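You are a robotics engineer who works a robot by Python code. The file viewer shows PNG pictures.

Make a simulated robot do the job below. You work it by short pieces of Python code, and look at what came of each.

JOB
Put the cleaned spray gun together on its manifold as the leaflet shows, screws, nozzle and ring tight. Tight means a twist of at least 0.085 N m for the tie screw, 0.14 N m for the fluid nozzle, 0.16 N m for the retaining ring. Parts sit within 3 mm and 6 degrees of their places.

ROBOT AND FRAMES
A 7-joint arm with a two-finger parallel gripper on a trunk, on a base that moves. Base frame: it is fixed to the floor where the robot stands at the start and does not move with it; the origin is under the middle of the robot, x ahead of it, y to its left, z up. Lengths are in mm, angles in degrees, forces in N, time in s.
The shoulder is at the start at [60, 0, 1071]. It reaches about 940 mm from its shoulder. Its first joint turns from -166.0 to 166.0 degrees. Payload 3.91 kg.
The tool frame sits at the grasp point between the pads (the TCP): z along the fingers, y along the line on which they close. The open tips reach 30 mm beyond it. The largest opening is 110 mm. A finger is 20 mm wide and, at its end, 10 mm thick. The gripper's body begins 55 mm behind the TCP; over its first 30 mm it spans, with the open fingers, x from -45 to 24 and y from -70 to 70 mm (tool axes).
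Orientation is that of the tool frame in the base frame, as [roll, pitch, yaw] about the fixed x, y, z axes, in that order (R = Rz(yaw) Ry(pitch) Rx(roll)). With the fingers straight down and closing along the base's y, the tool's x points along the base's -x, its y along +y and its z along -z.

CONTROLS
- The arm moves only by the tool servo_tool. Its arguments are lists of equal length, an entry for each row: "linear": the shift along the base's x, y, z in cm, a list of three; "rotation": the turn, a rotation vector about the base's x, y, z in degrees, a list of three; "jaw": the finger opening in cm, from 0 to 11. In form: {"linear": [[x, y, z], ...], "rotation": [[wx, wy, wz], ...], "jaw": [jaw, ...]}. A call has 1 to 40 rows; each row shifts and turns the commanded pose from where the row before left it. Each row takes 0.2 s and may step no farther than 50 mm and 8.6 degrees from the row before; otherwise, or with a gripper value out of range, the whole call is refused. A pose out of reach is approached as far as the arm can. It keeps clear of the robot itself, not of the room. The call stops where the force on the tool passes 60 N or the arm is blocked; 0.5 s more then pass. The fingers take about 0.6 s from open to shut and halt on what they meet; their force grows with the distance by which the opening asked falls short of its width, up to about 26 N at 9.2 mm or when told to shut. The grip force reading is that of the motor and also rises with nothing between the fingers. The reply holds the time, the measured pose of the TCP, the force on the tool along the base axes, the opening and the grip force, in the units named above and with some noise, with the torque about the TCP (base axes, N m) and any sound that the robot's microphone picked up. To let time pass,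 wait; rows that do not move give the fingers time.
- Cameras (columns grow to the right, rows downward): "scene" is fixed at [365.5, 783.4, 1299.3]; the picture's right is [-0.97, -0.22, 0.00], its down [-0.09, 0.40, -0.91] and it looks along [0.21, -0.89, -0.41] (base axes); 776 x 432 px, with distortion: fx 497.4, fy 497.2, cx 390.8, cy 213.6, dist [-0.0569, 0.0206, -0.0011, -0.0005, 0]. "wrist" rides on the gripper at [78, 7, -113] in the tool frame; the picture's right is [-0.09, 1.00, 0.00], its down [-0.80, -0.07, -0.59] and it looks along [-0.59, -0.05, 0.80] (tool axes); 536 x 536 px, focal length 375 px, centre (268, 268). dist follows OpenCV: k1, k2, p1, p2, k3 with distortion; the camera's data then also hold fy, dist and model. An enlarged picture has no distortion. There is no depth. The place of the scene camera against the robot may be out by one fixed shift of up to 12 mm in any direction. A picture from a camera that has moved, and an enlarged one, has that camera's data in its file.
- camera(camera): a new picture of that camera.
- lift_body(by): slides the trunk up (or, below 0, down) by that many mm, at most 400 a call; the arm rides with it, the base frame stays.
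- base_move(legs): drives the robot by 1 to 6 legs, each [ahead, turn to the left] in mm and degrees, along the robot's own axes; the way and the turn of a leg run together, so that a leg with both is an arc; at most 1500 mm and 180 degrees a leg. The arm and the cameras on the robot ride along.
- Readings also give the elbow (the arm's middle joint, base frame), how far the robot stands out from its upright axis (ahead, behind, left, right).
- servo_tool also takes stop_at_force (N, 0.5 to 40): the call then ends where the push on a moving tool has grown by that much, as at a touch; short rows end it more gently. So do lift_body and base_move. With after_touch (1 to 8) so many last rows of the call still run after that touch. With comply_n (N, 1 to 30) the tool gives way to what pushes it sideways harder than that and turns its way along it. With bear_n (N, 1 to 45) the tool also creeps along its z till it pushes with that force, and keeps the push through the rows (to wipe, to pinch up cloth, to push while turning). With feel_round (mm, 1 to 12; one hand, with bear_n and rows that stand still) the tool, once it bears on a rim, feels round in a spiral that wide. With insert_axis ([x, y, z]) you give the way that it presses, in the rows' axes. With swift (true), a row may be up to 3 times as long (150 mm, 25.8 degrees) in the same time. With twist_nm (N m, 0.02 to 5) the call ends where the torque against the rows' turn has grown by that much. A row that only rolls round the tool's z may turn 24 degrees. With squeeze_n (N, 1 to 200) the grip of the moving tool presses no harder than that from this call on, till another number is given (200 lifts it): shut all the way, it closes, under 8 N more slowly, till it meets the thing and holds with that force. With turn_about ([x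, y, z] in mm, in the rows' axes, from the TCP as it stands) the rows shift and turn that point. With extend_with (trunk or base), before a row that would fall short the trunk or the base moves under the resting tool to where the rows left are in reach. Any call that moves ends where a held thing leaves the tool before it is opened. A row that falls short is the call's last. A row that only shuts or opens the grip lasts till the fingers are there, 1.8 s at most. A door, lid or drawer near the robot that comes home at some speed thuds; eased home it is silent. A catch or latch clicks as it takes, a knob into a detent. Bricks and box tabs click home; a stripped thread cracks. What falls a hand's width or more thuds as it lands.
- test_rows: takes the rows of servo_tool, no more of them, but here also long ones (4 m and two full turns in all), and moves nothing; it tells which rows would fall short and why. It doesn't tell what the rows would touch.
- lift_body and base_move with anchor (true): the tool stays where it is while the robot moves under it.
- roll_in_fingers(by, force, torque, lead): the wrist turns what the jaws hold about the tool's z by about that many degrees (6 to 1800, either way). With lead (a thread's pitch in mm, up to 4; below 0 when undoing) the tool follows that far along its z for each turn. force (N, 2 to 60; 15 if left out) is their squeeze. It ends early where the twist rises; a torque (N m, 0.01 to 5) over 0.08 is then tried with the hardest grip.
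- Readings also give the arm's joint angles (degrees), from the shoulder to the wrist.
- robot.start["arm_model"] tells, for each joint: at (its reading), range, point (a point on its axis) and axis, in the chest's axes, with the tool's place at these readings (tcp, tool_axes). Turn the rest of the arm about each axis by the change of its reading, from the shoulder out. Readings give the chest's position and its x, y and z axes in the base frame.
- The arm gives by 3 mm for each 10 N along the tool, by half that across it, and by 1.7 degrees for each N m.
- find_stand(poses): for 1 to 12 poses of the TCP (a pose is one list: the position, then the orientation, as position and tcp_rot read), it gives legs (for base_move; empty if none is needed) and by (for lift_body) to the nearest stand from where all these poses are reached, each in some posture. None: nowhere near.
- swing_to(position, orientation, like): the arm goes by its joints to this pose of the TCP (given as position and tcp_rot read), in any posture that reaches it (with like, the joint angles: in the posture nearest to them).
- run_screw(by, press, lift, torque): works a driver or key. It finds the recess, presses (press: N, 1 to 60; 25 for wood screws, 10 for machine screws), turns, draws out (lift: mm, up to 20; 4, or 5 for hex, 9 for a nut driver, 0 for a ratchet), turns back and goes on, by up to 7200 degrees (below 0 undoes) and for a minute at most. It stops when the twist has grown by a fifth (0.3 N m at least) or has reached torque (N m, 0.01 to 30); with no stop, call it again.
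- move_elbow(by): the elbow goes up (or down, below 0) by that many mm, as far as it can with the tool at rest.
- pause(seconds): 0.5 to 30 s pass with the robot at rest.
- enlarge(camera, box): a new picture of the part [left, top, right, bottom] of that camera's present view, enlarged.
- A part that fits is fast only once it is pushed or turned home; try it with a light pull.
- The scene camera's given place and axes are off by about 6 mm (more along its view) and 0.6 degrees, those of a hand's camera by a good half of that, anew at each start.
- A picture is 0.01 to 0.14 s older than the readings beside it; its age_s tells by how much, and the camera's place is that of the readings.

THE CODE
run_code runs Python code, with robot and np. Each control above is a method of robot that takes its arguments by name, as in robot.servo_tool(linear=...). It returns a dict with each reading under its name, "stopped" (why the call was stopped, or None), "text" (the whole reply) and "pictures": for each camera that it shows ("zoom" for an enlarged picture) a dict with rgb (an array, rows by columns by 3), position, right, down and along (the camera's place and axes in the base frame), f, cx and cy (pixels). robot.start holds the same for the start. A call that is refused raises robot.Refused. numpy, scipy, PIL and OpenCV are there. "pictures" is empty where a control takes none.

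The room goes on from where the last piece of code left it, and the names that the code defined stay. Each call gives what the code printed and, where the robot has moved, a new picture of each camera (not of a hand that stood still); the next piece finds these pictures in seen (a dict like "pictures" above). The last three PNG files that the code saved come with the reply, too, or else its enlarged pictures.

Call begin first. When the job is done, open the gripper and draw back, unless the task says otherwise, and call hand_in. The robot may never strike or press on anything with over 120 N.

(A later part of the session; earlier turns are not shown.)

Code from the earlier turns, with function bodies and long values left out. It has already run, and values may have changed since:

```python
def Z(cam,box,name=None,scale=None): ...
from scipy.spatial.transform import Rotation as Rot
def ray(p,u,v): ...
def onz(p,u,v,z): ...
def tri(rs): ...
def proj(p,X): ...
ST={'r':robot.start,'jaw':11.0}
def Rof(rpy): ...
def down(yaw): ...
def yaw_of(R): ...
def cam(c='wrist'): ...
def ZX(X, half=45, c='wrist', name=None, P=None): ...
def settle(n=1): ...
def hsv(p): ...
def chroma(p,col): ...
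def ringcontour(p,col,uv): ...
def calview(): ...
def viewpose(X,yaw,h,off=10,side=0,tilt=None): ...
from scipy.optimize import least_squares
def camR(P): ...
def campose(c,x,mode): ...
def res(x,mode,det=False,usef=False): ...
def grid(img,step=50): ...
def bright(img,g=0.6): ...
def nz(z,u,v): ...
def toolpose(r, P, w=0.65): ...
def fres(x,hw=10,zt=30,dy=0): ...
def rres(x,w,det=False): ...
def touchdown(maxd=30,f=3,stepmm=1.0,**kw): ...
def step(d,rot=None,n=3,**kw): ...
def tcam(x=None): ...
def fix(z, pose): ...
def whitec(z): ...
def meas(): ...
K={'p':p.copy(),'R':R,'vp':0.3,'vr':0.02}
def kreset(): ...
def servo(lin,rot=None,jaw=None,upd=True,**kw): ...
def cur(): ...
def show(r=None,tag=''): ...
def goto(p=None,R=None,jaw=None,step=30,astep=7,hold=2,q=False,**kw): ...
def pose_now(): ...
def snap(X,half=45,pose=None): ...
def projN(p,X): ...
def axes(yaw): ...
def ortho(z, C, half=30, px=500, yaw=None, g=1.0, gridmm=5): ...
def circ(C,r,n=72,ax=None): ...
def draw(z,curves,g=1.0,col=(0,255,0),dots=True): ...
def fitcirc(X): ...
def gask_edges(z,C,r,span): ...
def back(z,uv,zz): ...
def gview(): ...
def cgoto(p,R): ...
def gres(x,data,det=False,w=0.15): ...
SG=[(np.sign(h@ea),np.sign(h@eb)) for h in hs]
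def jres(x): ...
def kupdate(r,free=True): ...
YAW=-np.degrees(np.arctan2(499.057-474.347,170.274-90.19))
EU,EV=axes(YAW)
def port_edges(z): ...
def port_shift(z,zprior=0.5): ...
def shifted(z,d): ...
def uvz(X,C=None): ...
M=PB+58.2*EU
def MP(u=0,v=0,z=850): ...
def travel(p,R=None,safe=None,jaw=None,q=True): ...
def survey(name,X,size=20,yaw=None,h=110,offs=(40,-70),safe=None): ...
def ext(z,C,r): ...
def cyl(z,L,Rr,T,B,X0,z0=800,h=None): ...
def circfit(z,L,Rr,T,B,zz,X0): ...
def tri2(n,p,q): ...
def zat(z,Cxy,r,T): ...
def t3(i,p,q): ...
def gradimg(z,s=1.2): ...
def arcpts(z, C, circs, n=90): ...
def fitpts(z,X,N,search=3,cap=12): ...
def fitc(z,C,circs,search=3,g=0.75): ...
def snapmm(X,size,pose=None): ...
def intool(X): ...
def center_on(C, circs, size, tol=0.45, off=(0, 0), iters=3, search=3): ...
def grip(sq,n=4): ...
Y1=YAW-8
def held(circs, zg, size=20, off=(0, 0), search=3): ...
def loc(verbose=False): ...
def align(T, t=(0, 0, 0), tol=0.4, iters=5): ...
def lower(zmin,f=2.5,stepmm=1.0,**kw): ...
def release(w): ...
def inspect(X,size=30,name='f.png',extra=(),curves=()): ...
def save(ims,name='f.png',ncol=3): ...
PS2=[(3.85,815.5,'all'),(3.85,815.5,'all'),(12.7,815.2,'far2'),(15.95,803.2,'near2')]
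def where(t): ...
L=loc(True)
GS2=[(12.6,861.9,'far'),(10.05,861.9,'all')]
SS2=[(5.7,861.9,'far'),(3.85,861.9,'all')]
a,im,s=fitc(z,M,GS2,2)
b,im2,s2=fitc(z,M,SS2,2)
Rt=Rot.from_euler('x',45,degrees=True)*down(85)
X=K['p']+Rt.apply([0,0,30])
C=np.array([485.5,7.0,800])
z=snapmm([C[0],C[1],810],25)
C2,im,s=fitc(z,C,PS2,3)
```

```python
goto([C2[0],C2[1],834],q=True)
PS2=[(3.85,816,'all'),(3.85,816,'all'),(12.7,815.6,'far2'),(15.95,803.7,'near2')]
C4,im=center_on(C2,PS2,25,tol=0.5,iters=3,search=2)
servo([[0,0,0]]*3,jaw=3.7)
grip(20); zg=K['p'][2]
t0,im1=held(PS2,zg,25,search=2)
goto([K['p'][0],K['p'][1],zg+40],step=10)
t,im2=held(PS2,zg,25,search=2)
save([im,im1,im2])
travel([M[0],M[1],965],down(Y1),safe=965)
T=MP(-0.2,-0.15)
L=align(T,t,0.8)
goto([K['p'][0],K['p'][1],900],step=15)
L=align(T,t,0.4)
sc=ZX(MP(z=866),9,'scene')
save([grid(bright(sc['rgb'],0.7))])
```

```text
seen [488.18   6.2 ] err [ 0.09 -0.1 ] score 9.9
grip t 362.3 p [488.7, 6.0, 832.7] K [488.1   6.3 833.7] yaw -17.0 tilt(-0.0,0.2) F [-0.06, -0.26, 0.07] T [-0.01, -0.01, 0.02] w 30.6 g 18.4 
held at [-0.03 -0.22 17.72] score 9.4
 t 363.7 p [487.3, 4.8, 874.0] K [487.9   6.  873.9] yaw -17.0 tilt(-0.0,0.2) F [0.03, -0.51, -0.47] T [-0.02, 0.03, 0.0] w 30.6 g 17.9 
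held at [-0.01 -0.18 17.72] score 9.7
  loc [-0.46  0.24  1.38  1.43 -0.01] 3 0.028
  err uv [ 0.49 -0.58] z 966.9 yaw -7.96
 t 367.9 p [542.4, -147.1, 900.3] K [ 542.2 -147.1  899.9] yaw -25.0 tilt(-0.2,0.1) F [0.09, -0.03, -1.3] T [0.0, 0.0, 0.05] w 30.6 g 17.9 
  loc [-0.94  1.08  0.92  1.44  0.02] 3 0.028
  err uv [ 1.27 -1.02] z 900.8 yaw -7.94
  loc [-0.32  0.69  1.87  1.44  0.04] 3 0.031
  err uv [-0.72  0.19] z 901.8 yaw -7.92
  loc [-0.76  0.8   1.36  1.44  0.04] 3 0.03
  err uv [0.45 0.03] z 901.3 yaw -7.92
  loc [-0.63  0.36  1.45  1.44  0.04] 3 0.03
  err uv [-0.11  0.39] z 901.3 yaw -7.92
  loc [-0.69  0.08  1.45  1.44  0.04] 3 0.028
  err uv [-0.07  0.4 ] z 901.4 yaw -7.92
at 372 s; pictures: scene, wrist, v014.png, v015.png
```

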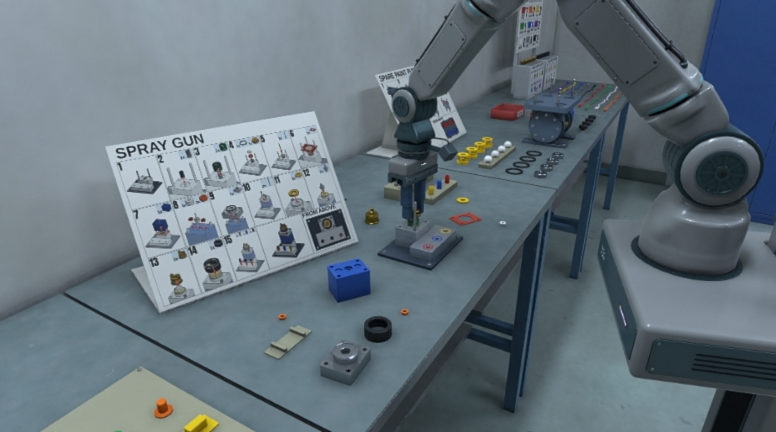

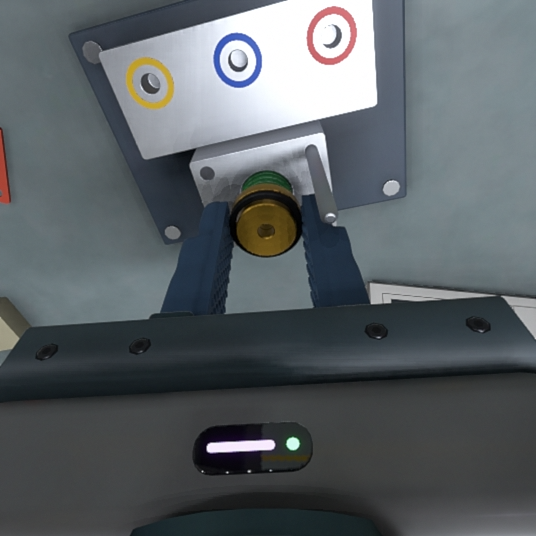

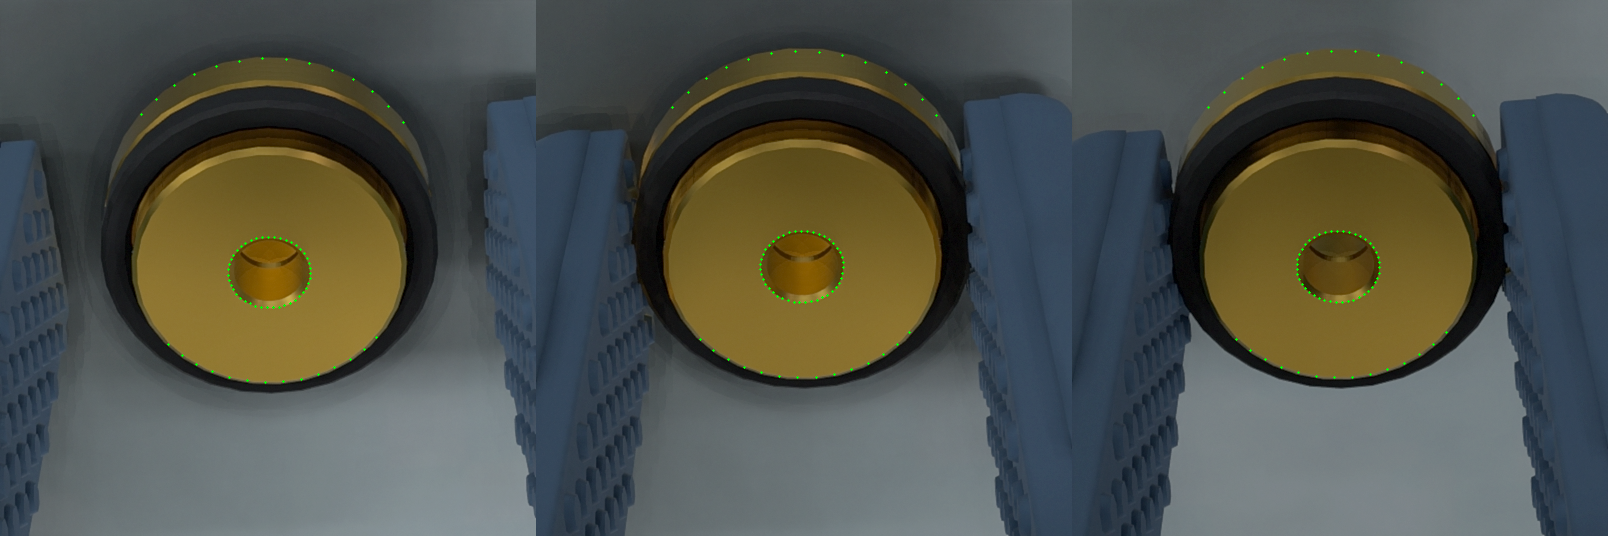

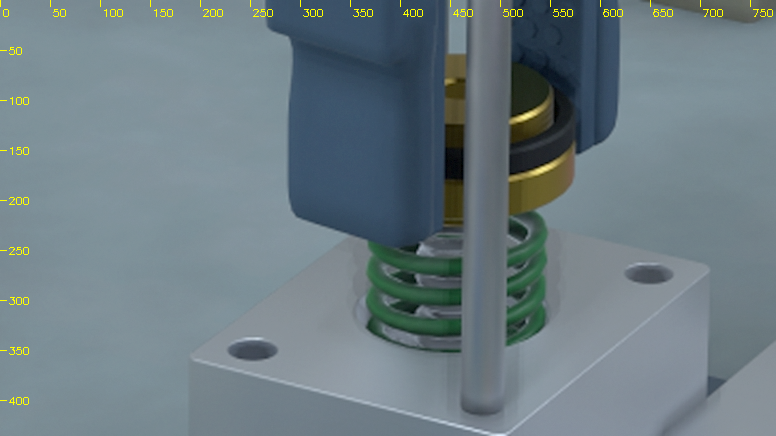

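```python
def creep(T,t,zmin,dz=0.8,fmax=2.0,gain=0.6,n=20):
    for i in range(n):
        L=loc(); X=L[0]+L[1].apply(t); d=np.array(T)-X; d[2]=0
        f=ST['r'].get('mean force',[0,0,0])
        print('  ',np.round([d@EU,d@EV],2),'z',L[0][2].round(1),'K',K['p'][2].round(1),f)
        if (f[2]>fmax and i>0) or K['p'][2]<=zmin+0.01: break
        step(d*gain+[0,0,-min(dz,K['p'][2]-zmin)],upd=False)
creep(T,t,890,0.8,1.0)
z=inspect(MP(z=868),28)
```

```text
[-0.07  0.4 ] z 901.4 K 899.9 [-0.23, 0.18, -0.68]
   [-0.25  0.31] z 900.7 K 899.1 [-0.12, -0.03, -0.95]
   [ 0.26 -0.65] z 899.3 K 898.3 [0.05, 0.03, -0.73]
   [-0.4   0.16] z 899.0 K 897.5 [-0.16, -0.05, -0.92]
   [-0.49  0.12] z 897.6 K 896.7 [0.01, 0.04, -0.97]
   [-0.03 -0.8 ] z 897.3 K 895.9 [-0.13, -0.1, -0.39]
   [ 0.61 -0.34] z 896.6 K 895.1 [0.23, 0.0, -0.96]
   [-0.19  0.4 ] z 895.9 K 894.3 [0.0, 0.09, -0.71]
   [-0.39  0.24] z 895.3 K 893.5 [-0.23, 0.03, -0.61]
   [0.7 0. ] z 894.4 K 892.7 [0.09, -0.54, 0.6]
   [ 0.17 -0.16] z 894.4 K 891.9 [-0.92, 0.13, 2.88]
at 381 s; pictures: scene, wrist, v016.png
```

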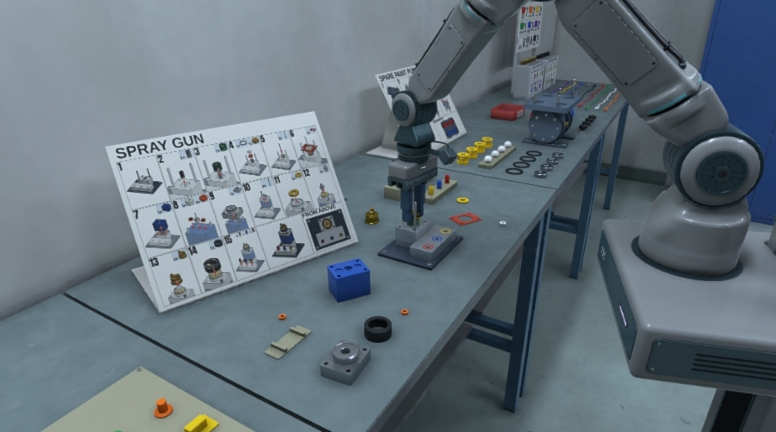

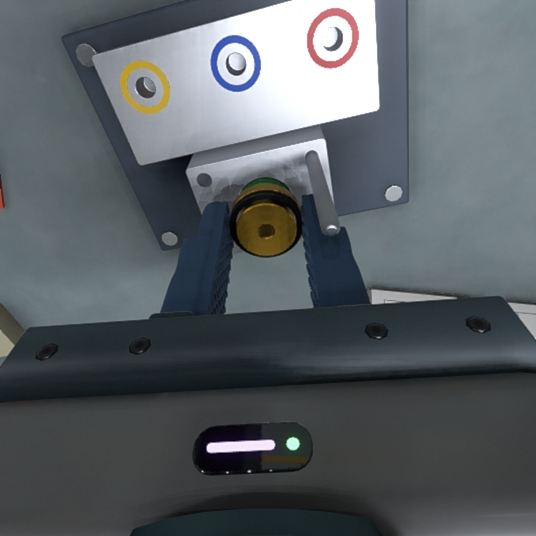

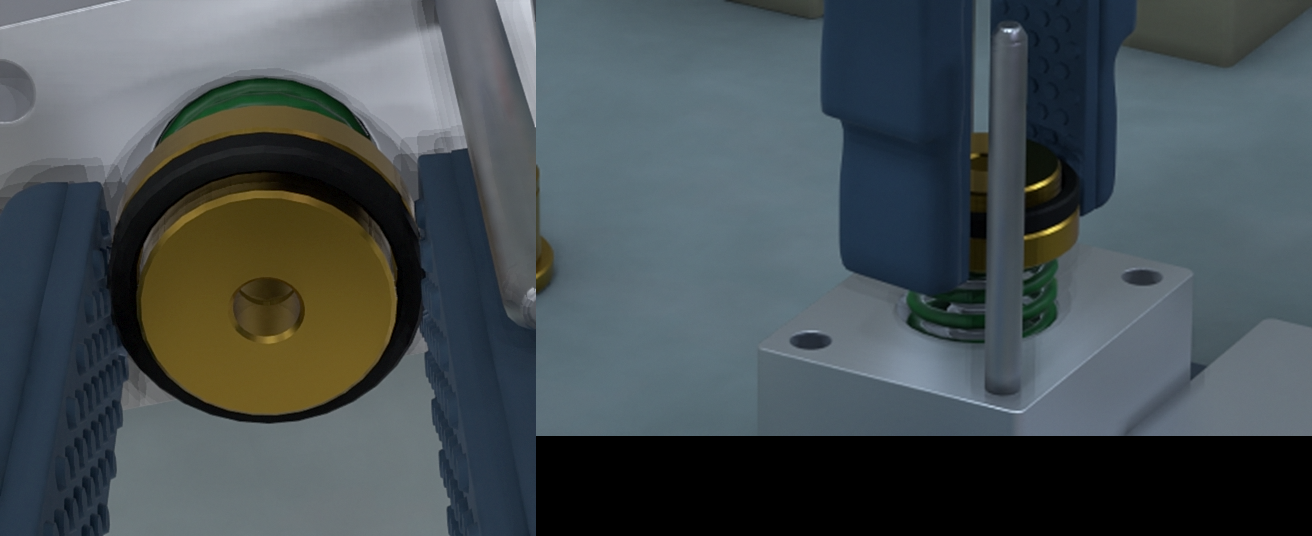

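```python
step([0,0,0.6],upd=False)
release(4.2)
goto([K['p'][0],K['p'][1],965],step=15)
L=loc(True); z=snapmm(MP(z=872),25,L)
PS3=[(3.85,876.5,'all'),(3.85,876.5,'all'),(12.7,876.1,'far2'),(15.95,864.2,'near2')]
a,im,s=fitc(z,M,PS3,2); print('piston at',uvz(a,M))
save([im,ZX(MP(z=866),12,'scene')['rgb']])
N0=np.array([641.0,-412,833])
travel([N0[0],N0[1],965],down(YAW),safe=965,jaw=2.5)
z=snapmm(N0+[0,0,38],45); z2=snapmm(N0,15)
save([grid(bright(z['rgb'],0.75)),grid(bright(z2['rgb'],0.75)),ZX(N0+[0,0,30],28,'scene')['rgb']])
```

```text
t 384.7 p [543.3, -147.8, 964.8] K [ 542.9 -147.9  965.1] yaw -25.0 tilt(-0.1,-0.0) F [-0.27, 0.28, 0.06] T [0.03, -0.01, 0.03] w 41.6 g 0.0 
  loc [-0.41  0.23  0.88  1.43  0.03] 3 0.029
piston at [ -0.5    0.07 850.  ]
at 387 s; pictures: scene, wrist, v017.png, v018.png
```

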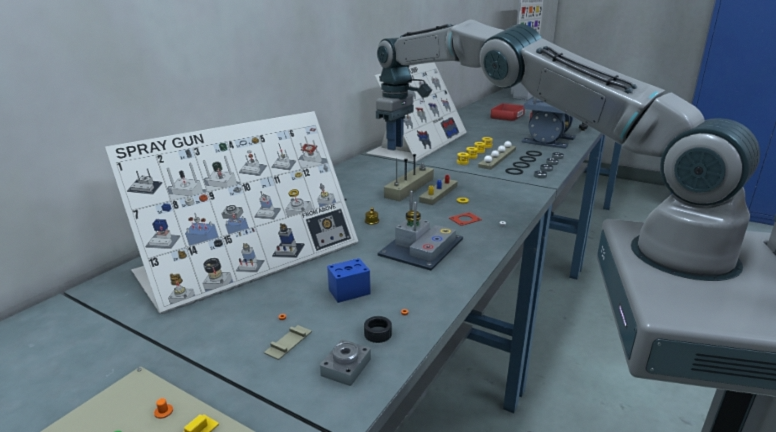

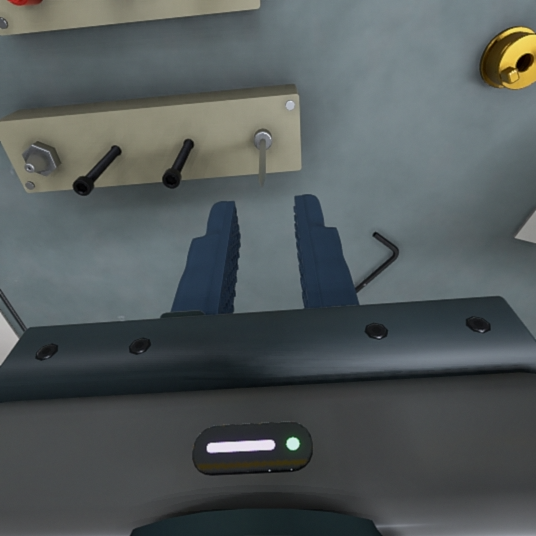

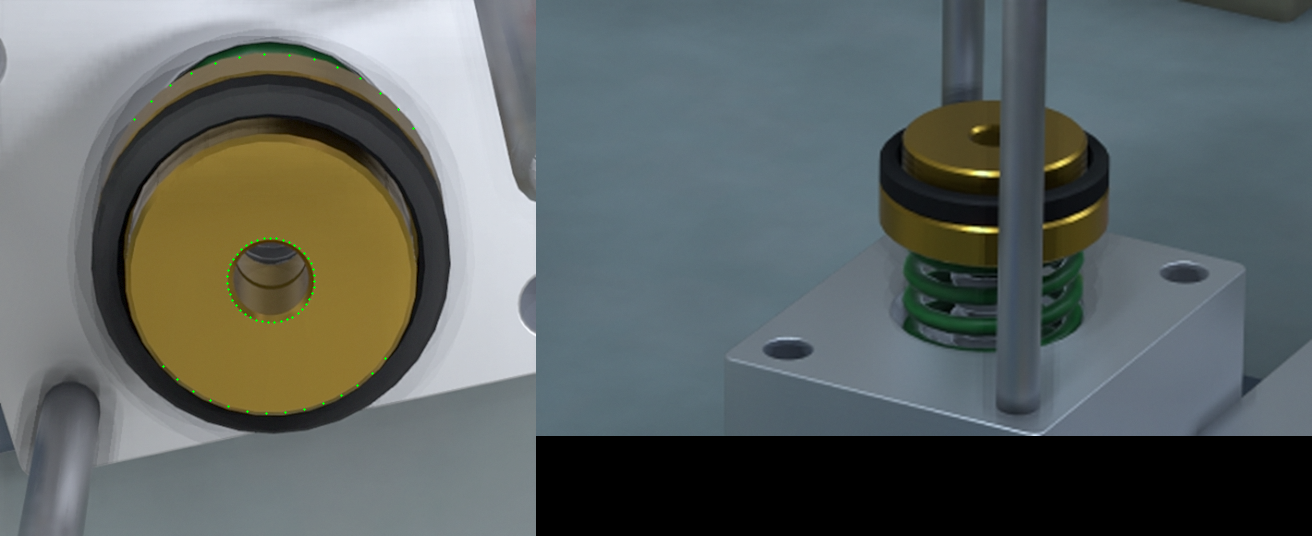

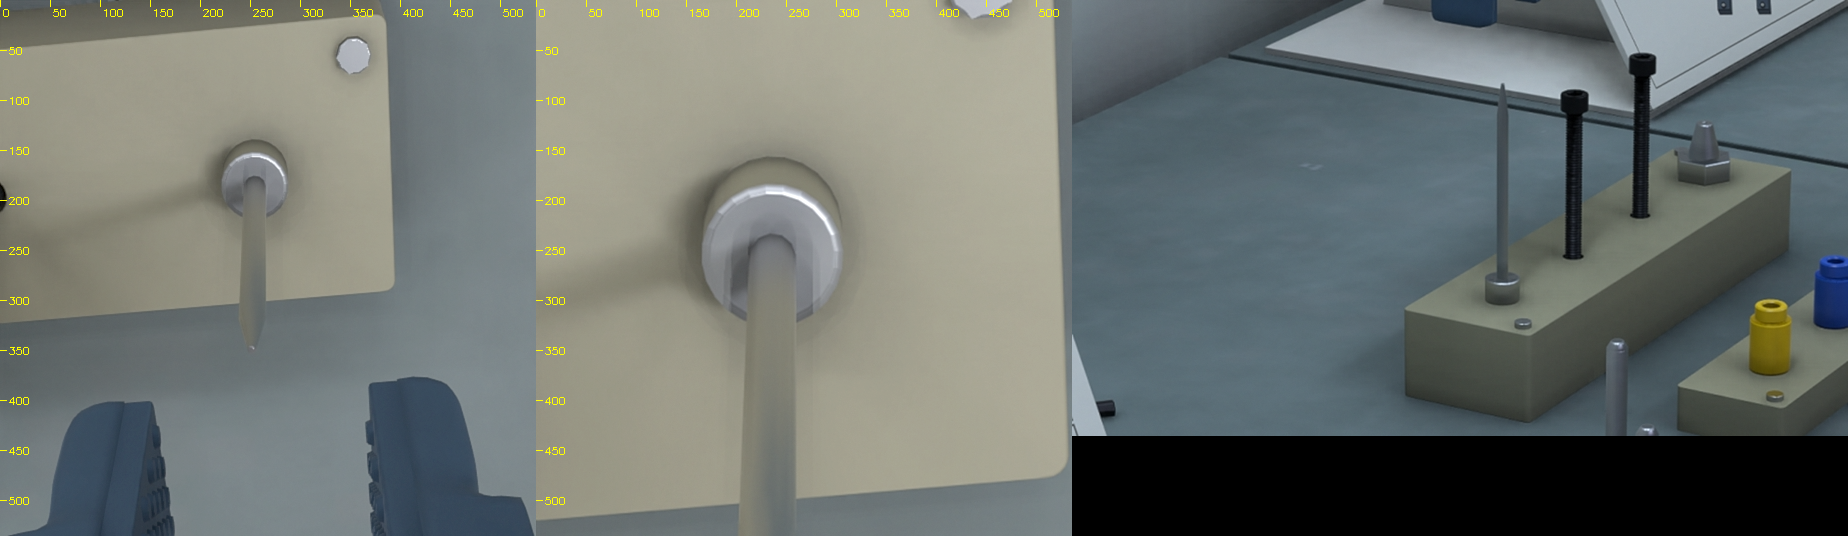

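```python
print(circfit(z2,166,307,188,322,834,N0),back(z,np.array([[252,348]]),903.6),circfit(z,222,288,153,217,834,N0))
NC=[(5.95,833.6,'all'),(5.95,827,'near2')]
C,im=center_on(N0,NC,16,tol=0.6)
goto([C[0],C[1],880],step=15)
C,im2=center_on(C,NC,16,tol=0.5)
z=snapmm([C[0],C[1],870],50)
save([im,im2,draw(z,[np.array([[C[0],C[1],zz] for zz in range(834,906,2)])])])
```

```text
(array([ 638.86 , -413.778,    5.963]), array([ 1.89 , -1.891, -1.857,  1.91 ])) [[ 639.235 -414.003  903.6  ]] (array([ 638.737, -413.699,    5.957]), array([ 0.571, -0.572, -0.561,  0.577]))
  seen [ 638.9  -414.06] err [-1.8  -1.77] score 7.5
  seen [ 638.6  -414.21] err [-0.3  -0.15] score 7.4
 t 389.7 p [638.5, -413.3, 878.9] K [ 638.8 -413.8  879.8] yaw -17.2 tilt(0.1,-0.0) F [-0.06, -0.16, -0.03] T [0.05, -0.02, 0.03] w 24.5 g 0.0 
  seen [ 640.78 -414.51] err [ 1.95 -0.68] score 4.8
  seen [ 640.9  -414.14] err [0.12 0.37] score 4.8
at 391 s; pictures: scene, wrist, v019.png
```

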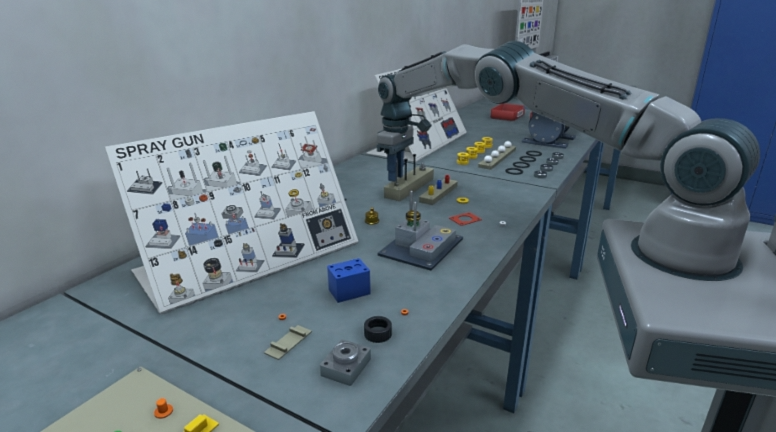

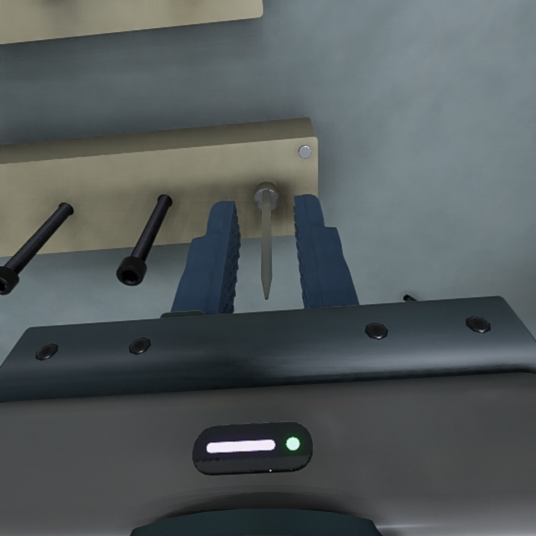

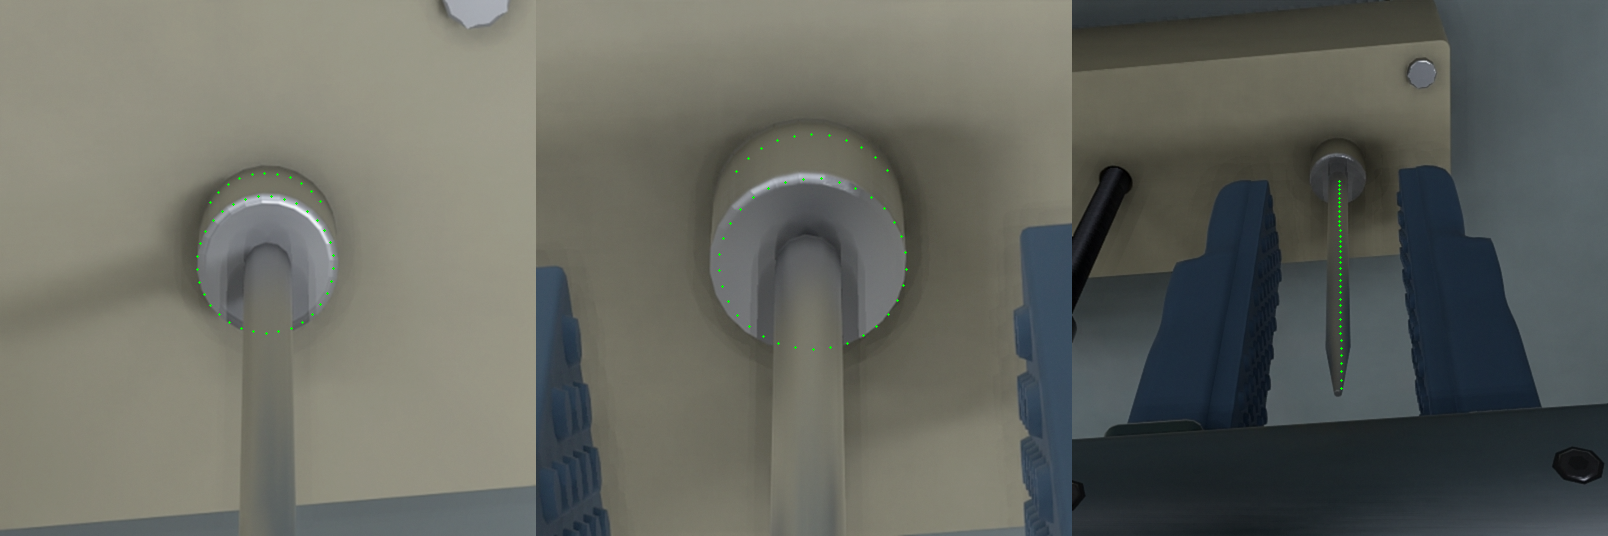

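```python
step(-0.5*EU-0.3*EV,upd=False)
servo([[0,0,0]]*3,jaw=1.0)
grip(18); zg=K['p'][2]
zn0=snapmm([C[0],C[1],865],45)
r=servo([[0,0,1.5]]*22+[[0,0,0]]*2,stop_at_force=8); show(r)
if not r['stopped']:
    goto([K['p'][0],K['p'][1],zg+70],step=15)
    p=K['p']; zn1=snapmm(p-[0,0,35],50)
    save([grid(bright(zn0['rgb'],0.75)),grid(bright(zn1['rgb'],0.75)),ZX(p-[0,0,45],22,'scene')['rgb']])
```

```text
grip t 394.8 p [640.2, -414.2, 879.5] K [ 640.2 -414.6  879.8] yaw -17.2 tilt(0.1,0.1) F [0.2, 0.52, 0.16] T [0.02, -0.01, 0.01] w 3.1 g 16.6 
 t 399.9 p [641.5, -414.1, 913.4] K [ 640.5 -414.5  913.2] yaw -17.2 tilt(0.1,0.1) F [0.3, 0.09, -0.56] T [0.0, 0.0, 0.01] w 3.1 g 16.4 
 t 400.9 p [639.5, -414.6, 950.1] K [ 640.3 -414.6  949.8] yaw -17.2 tilt(0.1,0.1) F [0.17, -0.03, -0.02] T [-0.02, -0.05, 0.0] w 3.1 g 16.1
at 401 s; pictures: scene, wrist, v020.png
```

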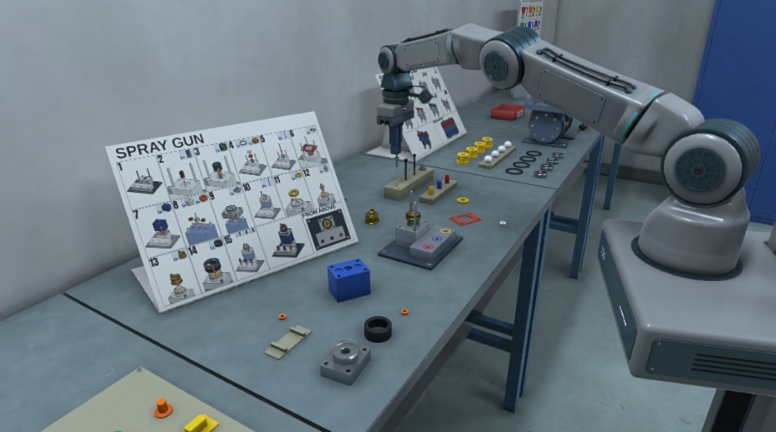

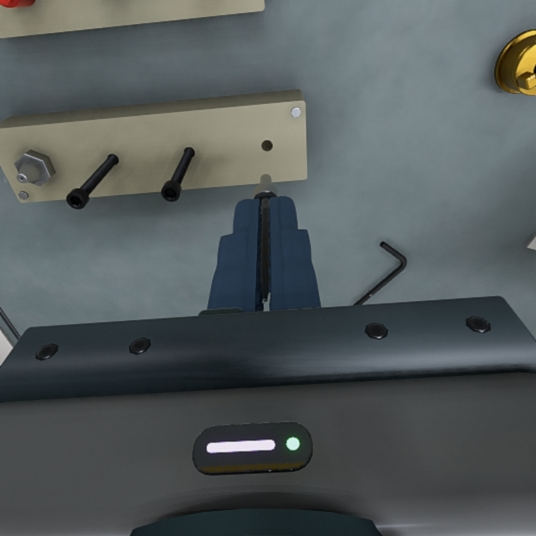

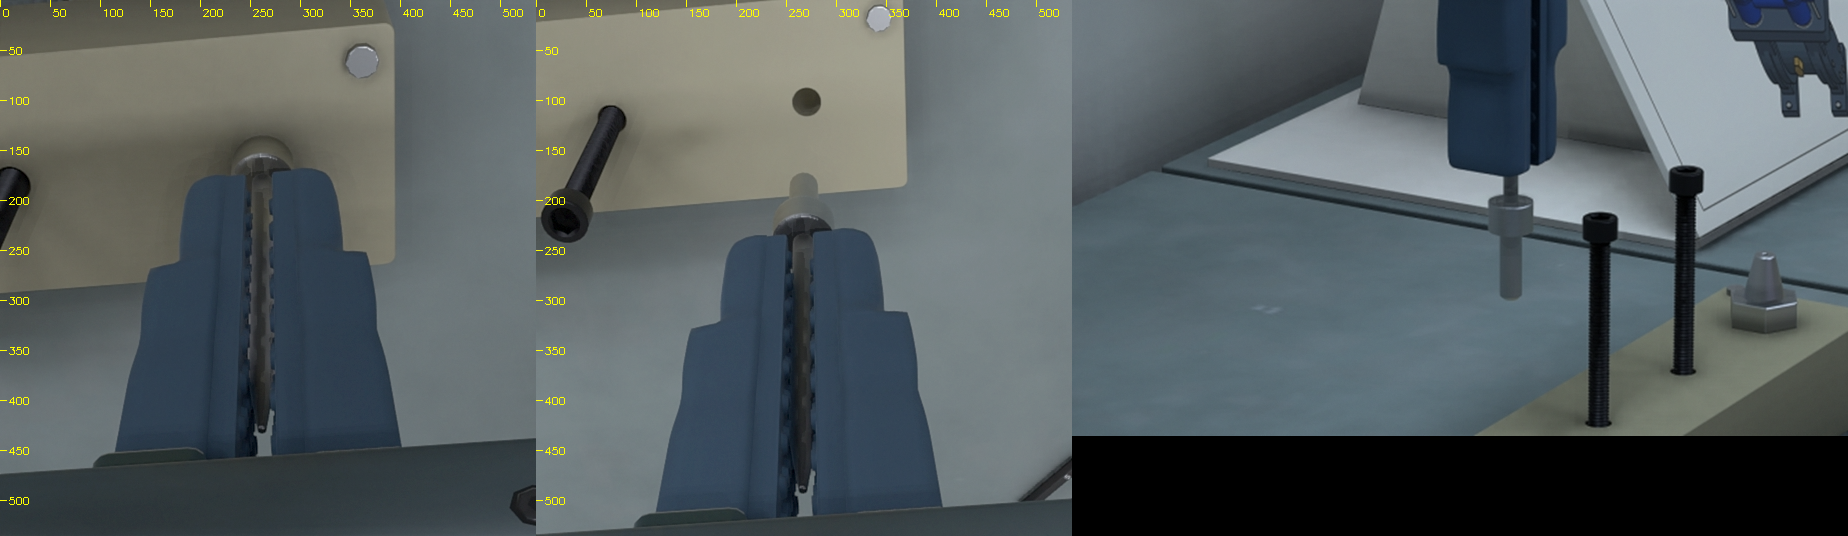

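```python
NH=[(3.0,806.3,'near'),(6.1,826.3,'near')]
t,im=held(NH,zg,15)
travel([M[0],M[1],1000],down(Y1),safe=1000)
goto([M[0],M[1],965],step=15,q=True)
t,im=held(NH,zg,15)
T=MP(-0.5,0.07)
goto([K['p'][0],K['p'][1],953],step=15,q=True)
L=align(T,t,0.4)
sc=ZX(MP(z=880),9,'scene'); z=snapmm(MP(z=880),20,L)
save([im,grid(bright(z['rgb'],0.7)),grid(bright(sc['rgb'],0.7))])
```

```text
held at [-0.47 -0.25 73.55] score 3.5
held at [ 0.04 -0.2  73.55] score 7.0
  loc [-0.02 -0.19  1.04  1.43  0.05] 3 0.031
  err uv [-0.89  0.23] z 954.0 yaw -8.0
  loc [ 0.79 -0.04  1.48  1.43  0.06] 3 0.032
  err uv [-0.73 -0.38] z 954.4 yaw -7.99
  loc [ 0.28 -0.11  1.17  1.43  0.06] 3 0.031
  err uv [0.47 0.22] z 954.1 yaw -7.98
  loc [1.05 0.15 1.03 1.44 0.06] 3 0.029
  err uv [-0.52 -0.41] z 954.0 yaw -7.98
  loc [0.55 0.09 0.85 1.43 0.06] 3 0.027
  err uv [0.3  0.08] z 953.8 yaw -7.99
at 410 s; pictures: scene, wrist, v021.png
```

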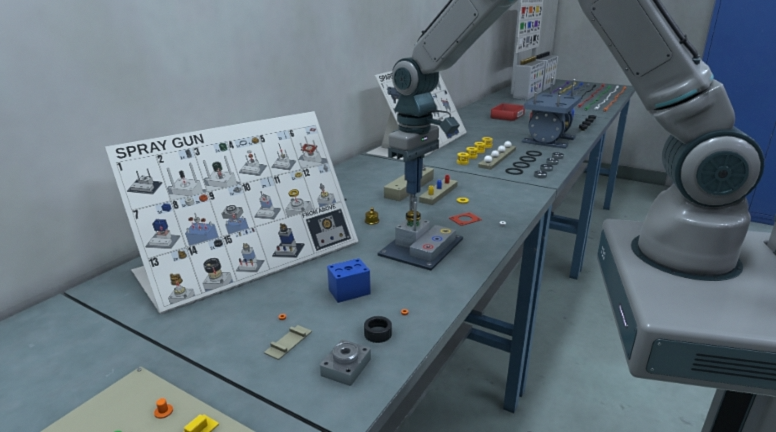

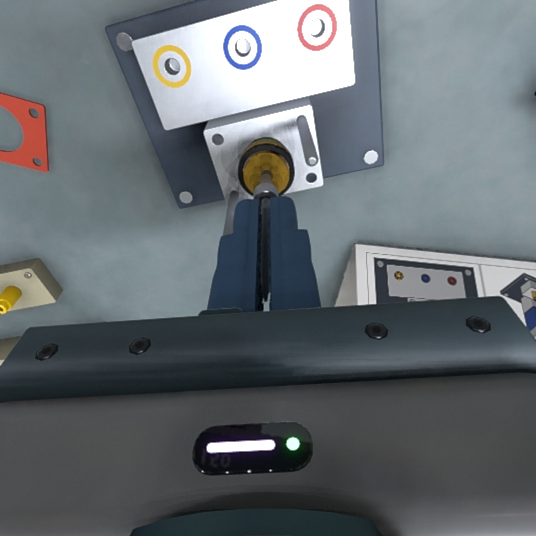

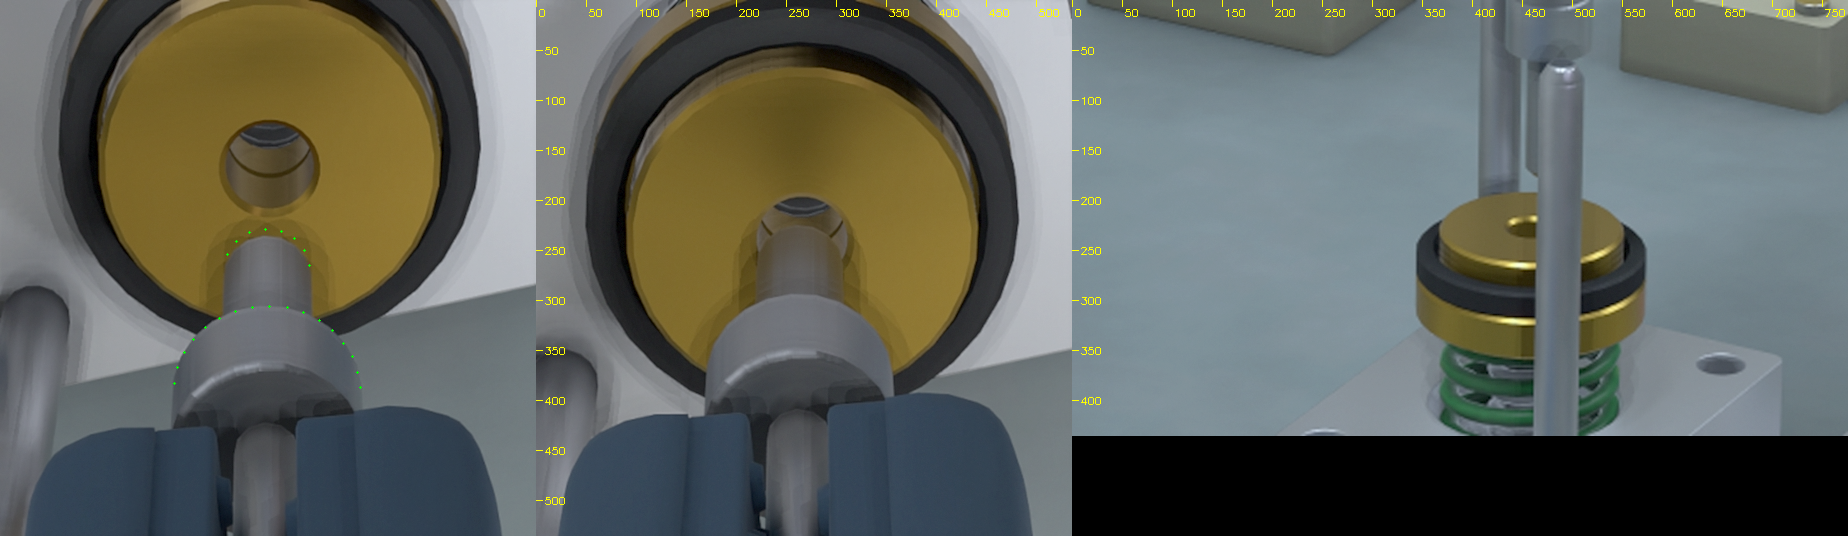

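```python
t=np.array([2.3,-0.3,70])
goto([K['p'][0],K['p'][1],948],q=True)
L=align(T,t,0.4)
sc=ZX(MP(z=880),9,'scene'); z=snapmm(MP(z=880),20,L)
save([grid(bright(z['rgb'],0.7)),grid(bright(sc['rgb'],0.7))])
```

```text
loc [0.57 0.14 1.54 1.43 0.06] 3 0.03
  err uv [ 2.41 -0.19] z 949.5 yaw -7.98
  loc [0.02 0.03 1.57 1.43 0.06] 3 0.029
  err uv [0.5  0.27] z 949.6 yaw -7.99
  loc [0.51 0.22 1.41 1.44 0.05] 3 0.027
  err uv [-0.42 -0.32] z 949.4 yaw -7.99
  loc [0.79 0.32 1.37 1.43 0.05] 3 0.031
  err uv [-0.36 -0.28] z 949.4 yaw -7.99
  loc [0.1  0.22 1.25 1.44 0.06] 3 0.027
  err uv [0.52 0.22] z 949.2 yaw -7.99
at 414 s; pictures: scene, wrist, v022.png
```

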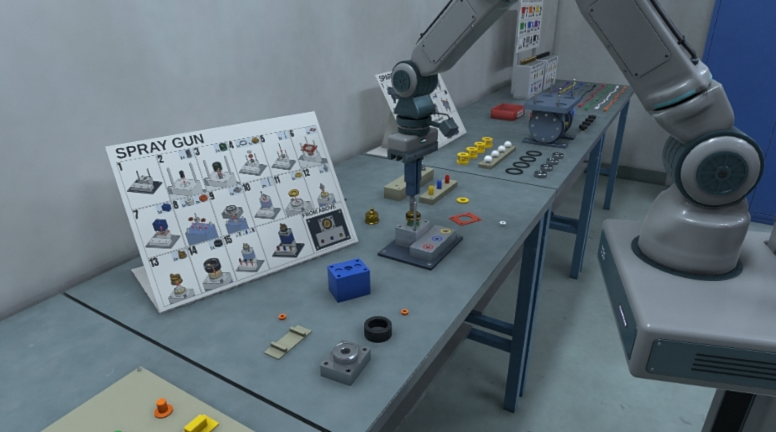

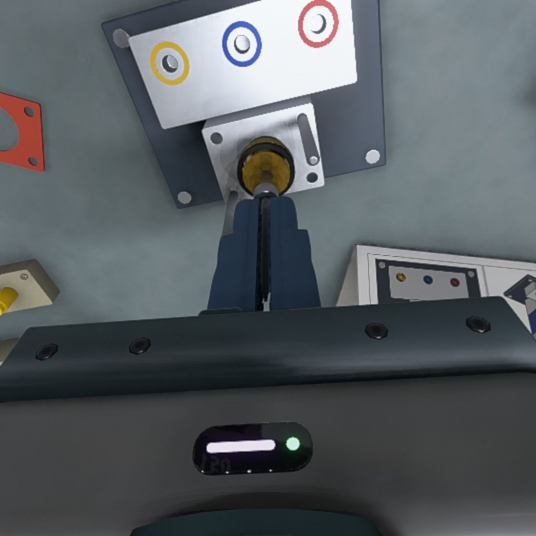

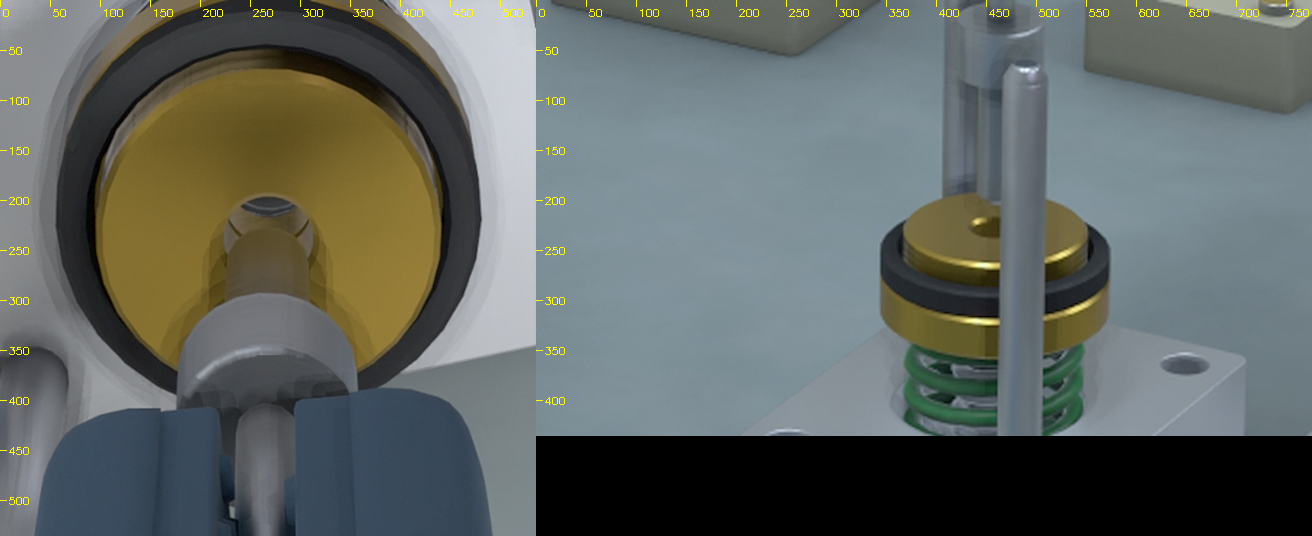

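```python
creep(T,t,940,1.0,1.0)
if ST['r']['mean force'][2]<1.0:
    lower(922,1.5,0.8)
    print(where(t))
z=inspect(MP(z=880),25)
```

```text
[0.52 0.23] z 949.2 K 948.0 [-0.16, 0.08, 0.15]
   [0.43 0.17] z 948.1 K 947.0 [-0.2, 0.04, -0.46]
   [-1.    0.48] z 947.0 K 946.0 [0.04, -0.28, -0.32]
   [0.43 0.08] z 945.7 K 945.0 [0.23, 0.14, -0.08]
   [0.29 0.01] z 945.0 K 944.0 [-0.14, 0.06, -0.03]
   [-0.5  -0.33] z 944.2 K 943.0 [-0.45, -0.19, 0.62]
   [ 0.28 -0.01] z 943.0 K 942.0 [0.26, -0.45, -0.1]
   [-0.7  -0.55] z 941.8 K 941.0 [-0.15, 0.03, -0.14]
   [ 0.1  -0.09] z 941.7 K 940.0 [0.31, -0.03, -0.17]
lower TOUCH t 426.4 p [542.7, -148.7, 924.6] K [ 543.1 -147.9  925. ] yaw -25.2 tilt(0.1,-0.2) F [0.0, 0.18, 0.26] T [-0.04, 0.0, 0.01] w 3.1 g 15.9 
[ -0.83  -0.21 925.91]
at 426 s; pictures: scene, wrist, v023.png
```

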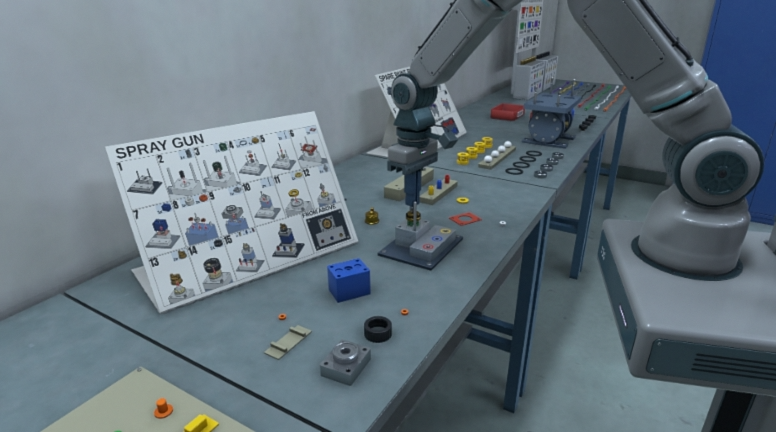

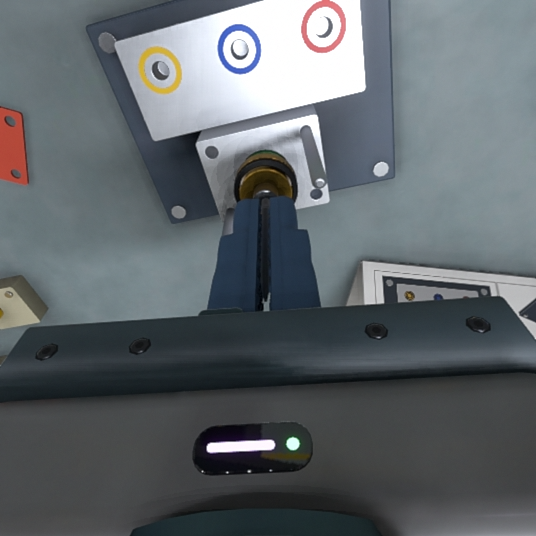

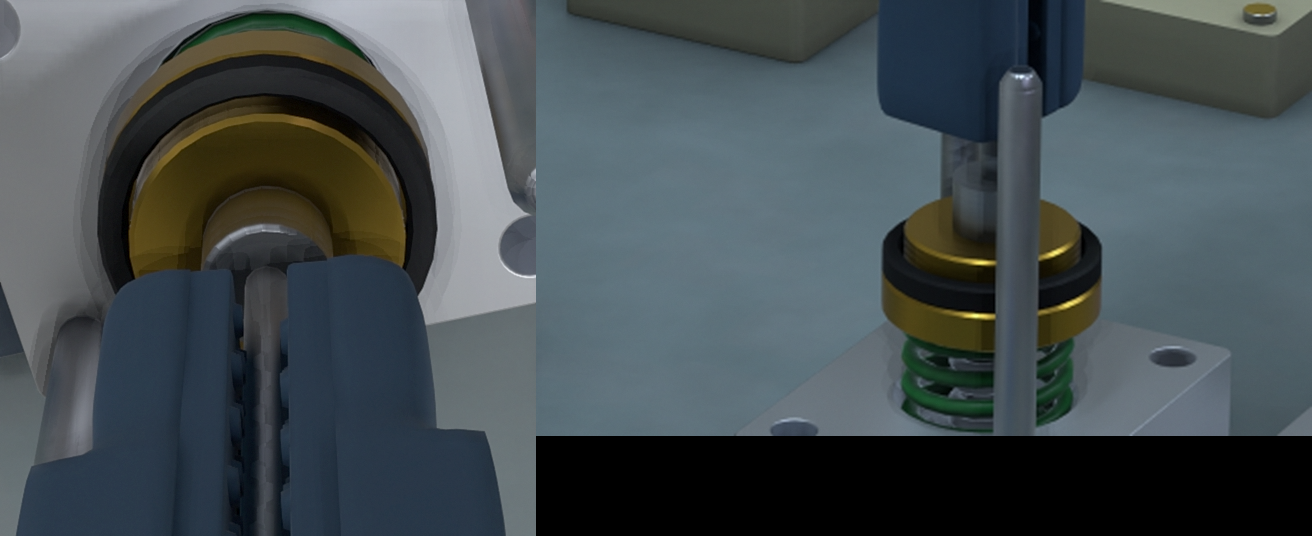

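```python
step(0.6*EU+0.2*EV,upd=False); print(where(t),ST['r']['mean force'])
release(1.8)
goto([K['p'][0],K['p'][1],1005],step=15)
L=loc(True); z=snapmm(MP(z=915),45,L)
sc=ZX(MP(z=905),30,'scene')
save([draw(z,[np.array([MP(z=zz) for zz in range(885,952,3)]),circ(MP(z=876.5),12.5)],0.8),grid(sc['rgb'])])
```

```text
[ -0.84  -0.21 925.92] [-0.34, 0.14, 0.66]
 t 430.7 p [544.9, -147.3, 1006.3] K [ 544.1 -148.  1005.6] yaw -25.2 tilt(0.1,-0.2) F [-0.29, -0.08, 0.68] T [0.02, 0.02, -0.03] w 18.1 g 0.0 
  loc [ 0.63 -0.04  0.85  1.43  0.02] 3 0.029
at 431 s; pictures: scene, wrist, v024.png
```

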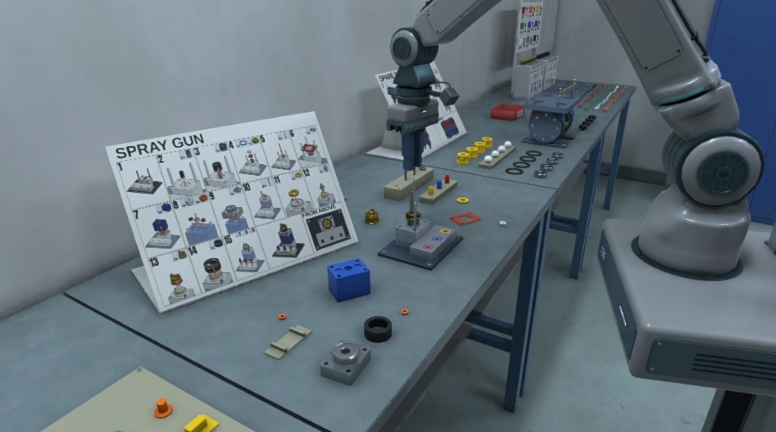

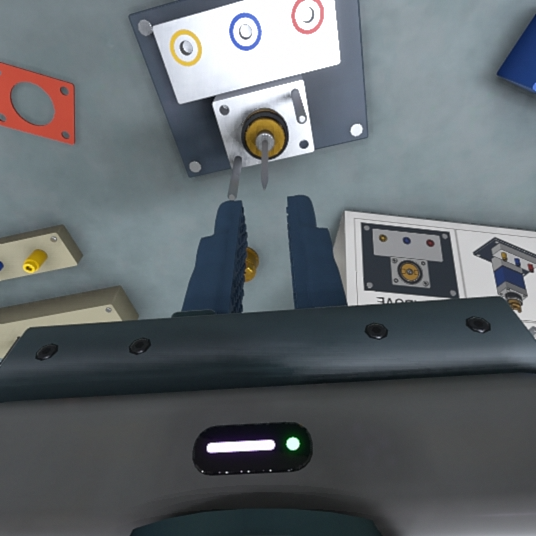

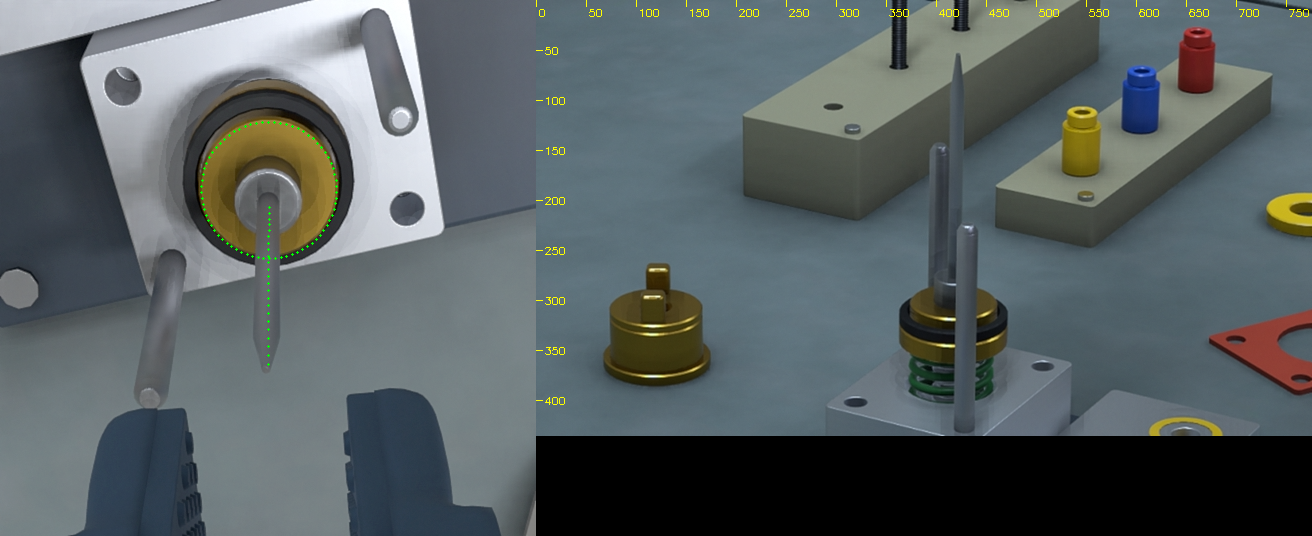

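```python
def gasket_fit(z,C,ang,zz):
    # C: centre guess, ang: long axis (deg)
    C=np.array([C[0],C[1],zz]); E=[]
    for it in range(2):
        ea,eb=axes(ang); E=[]
        for i,(a,b,r,sp) in enumerate([(0,0,17,3 if it==0 else 1.5)]+[(sa*25,sb*18,3.4,1.8) for sa,sb in SG]):
            uv=gask_edges(z,C+a*ea+b*eb,r,sp)
            if len(uv)>15: E.append((a,b,r,back(z,uv,zz)))
        def f(x):
            ea,eb=axes(x[2]); return np.concatenate([np.linalg.norm(X[:,:2]-x[:2]-(a*ea+b*eb)[:2]*x[3],axis=1)-r*x[3] for a,b,r,X in E])
        s=least_squares(f,[C[0],C[1],ang,1],loss='cauchy',f_scale=0.15); C=np.array([s.x[0],s.x[1],zz]); ang=s.x[2]
    ea,eb=axes(ang)
    return C,ang,s.x[3],draw(z,[circ(C,17*s.x[3])]+[circ(C+(sa*25*ea+sb*18*eb)*s.x[3],3.4,16) for sa,sb in SG],0.8)
GC=np.array([443.2,-308.3,801.5]); GA=43.55; GOFF=29.5
ea,eb=axes(GA)
p=GC+GOFF*ea
travel([p[0],p[1],860],down(GA),safe=1005,jaw=6.2)
z=snapmm(GC,48); C,ang,sc_,im=gasket_fit(z,GC,GA,801.5); print(C,ang,sc_,intool(C))
p=C+GOFF*axes(ang)[0]
goto([p[0],p[1],835],down(ang))
z=snapmm(C,48); C,ang,sc_,im2=gasket_fit(z,C,ang,801.5); print(C,ang,sc_,intool(C))
p=C+GOFF*axes(ang)[0]
goto([p[0],p[1],834],down(ang),upd=False)
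lower(827,2,0.6)
z=snapmm(C,48); C,ang,sc_,im3=gasket_fit(z,C,ang,801.5); print(C,ang,sc_,intool(C))
save([im,im2,im3])
```

```text
[ 443.258 -307.502  801.5  ] 43.45688068276911 1.0062945489924144 [28.692  0.709 58.468]
 t 435.1 p [465.3, -287.6, 834.4] K [ 464.7 -287.3  834.8] yaw 43.3 tilt(-0.1,0.0) F [0.36, 0.1, -0.47] T [0.01, 0.0, 0.01] w 62.4 g 0.0 
[ 443.609 -307.489  801.5  ] 43.45726418873033 1.008916065637219 [29.191 -0.158 33.338]
 t 435.8 p [466.7, -288.1, 834.3] K [ 465.  -287.2  834. ] yaw 43.3 tilt(-0.2,0.1) F [0.37, 0.09, 0.15] T [0.04, 0.02, -0.03] w 62.4 g 0.1 
lower TOUCH t 438.4 p [465.8, -287.7, 829.8] K [ 465.  -287.2  830.1] yaw 43.3 tilt(-0.1,0.0) F [-0.59, -0.04, 0.43] T [0.0, -0.04, 0.0] w 62.4 g 0.0 
[ 443.322 -307.538  801.5  ] 43.52376117062276 0.9996531112148015 [29.741  0.162 28.64 ]
at 438 s; pictures: scene, wrist, v025.png
```

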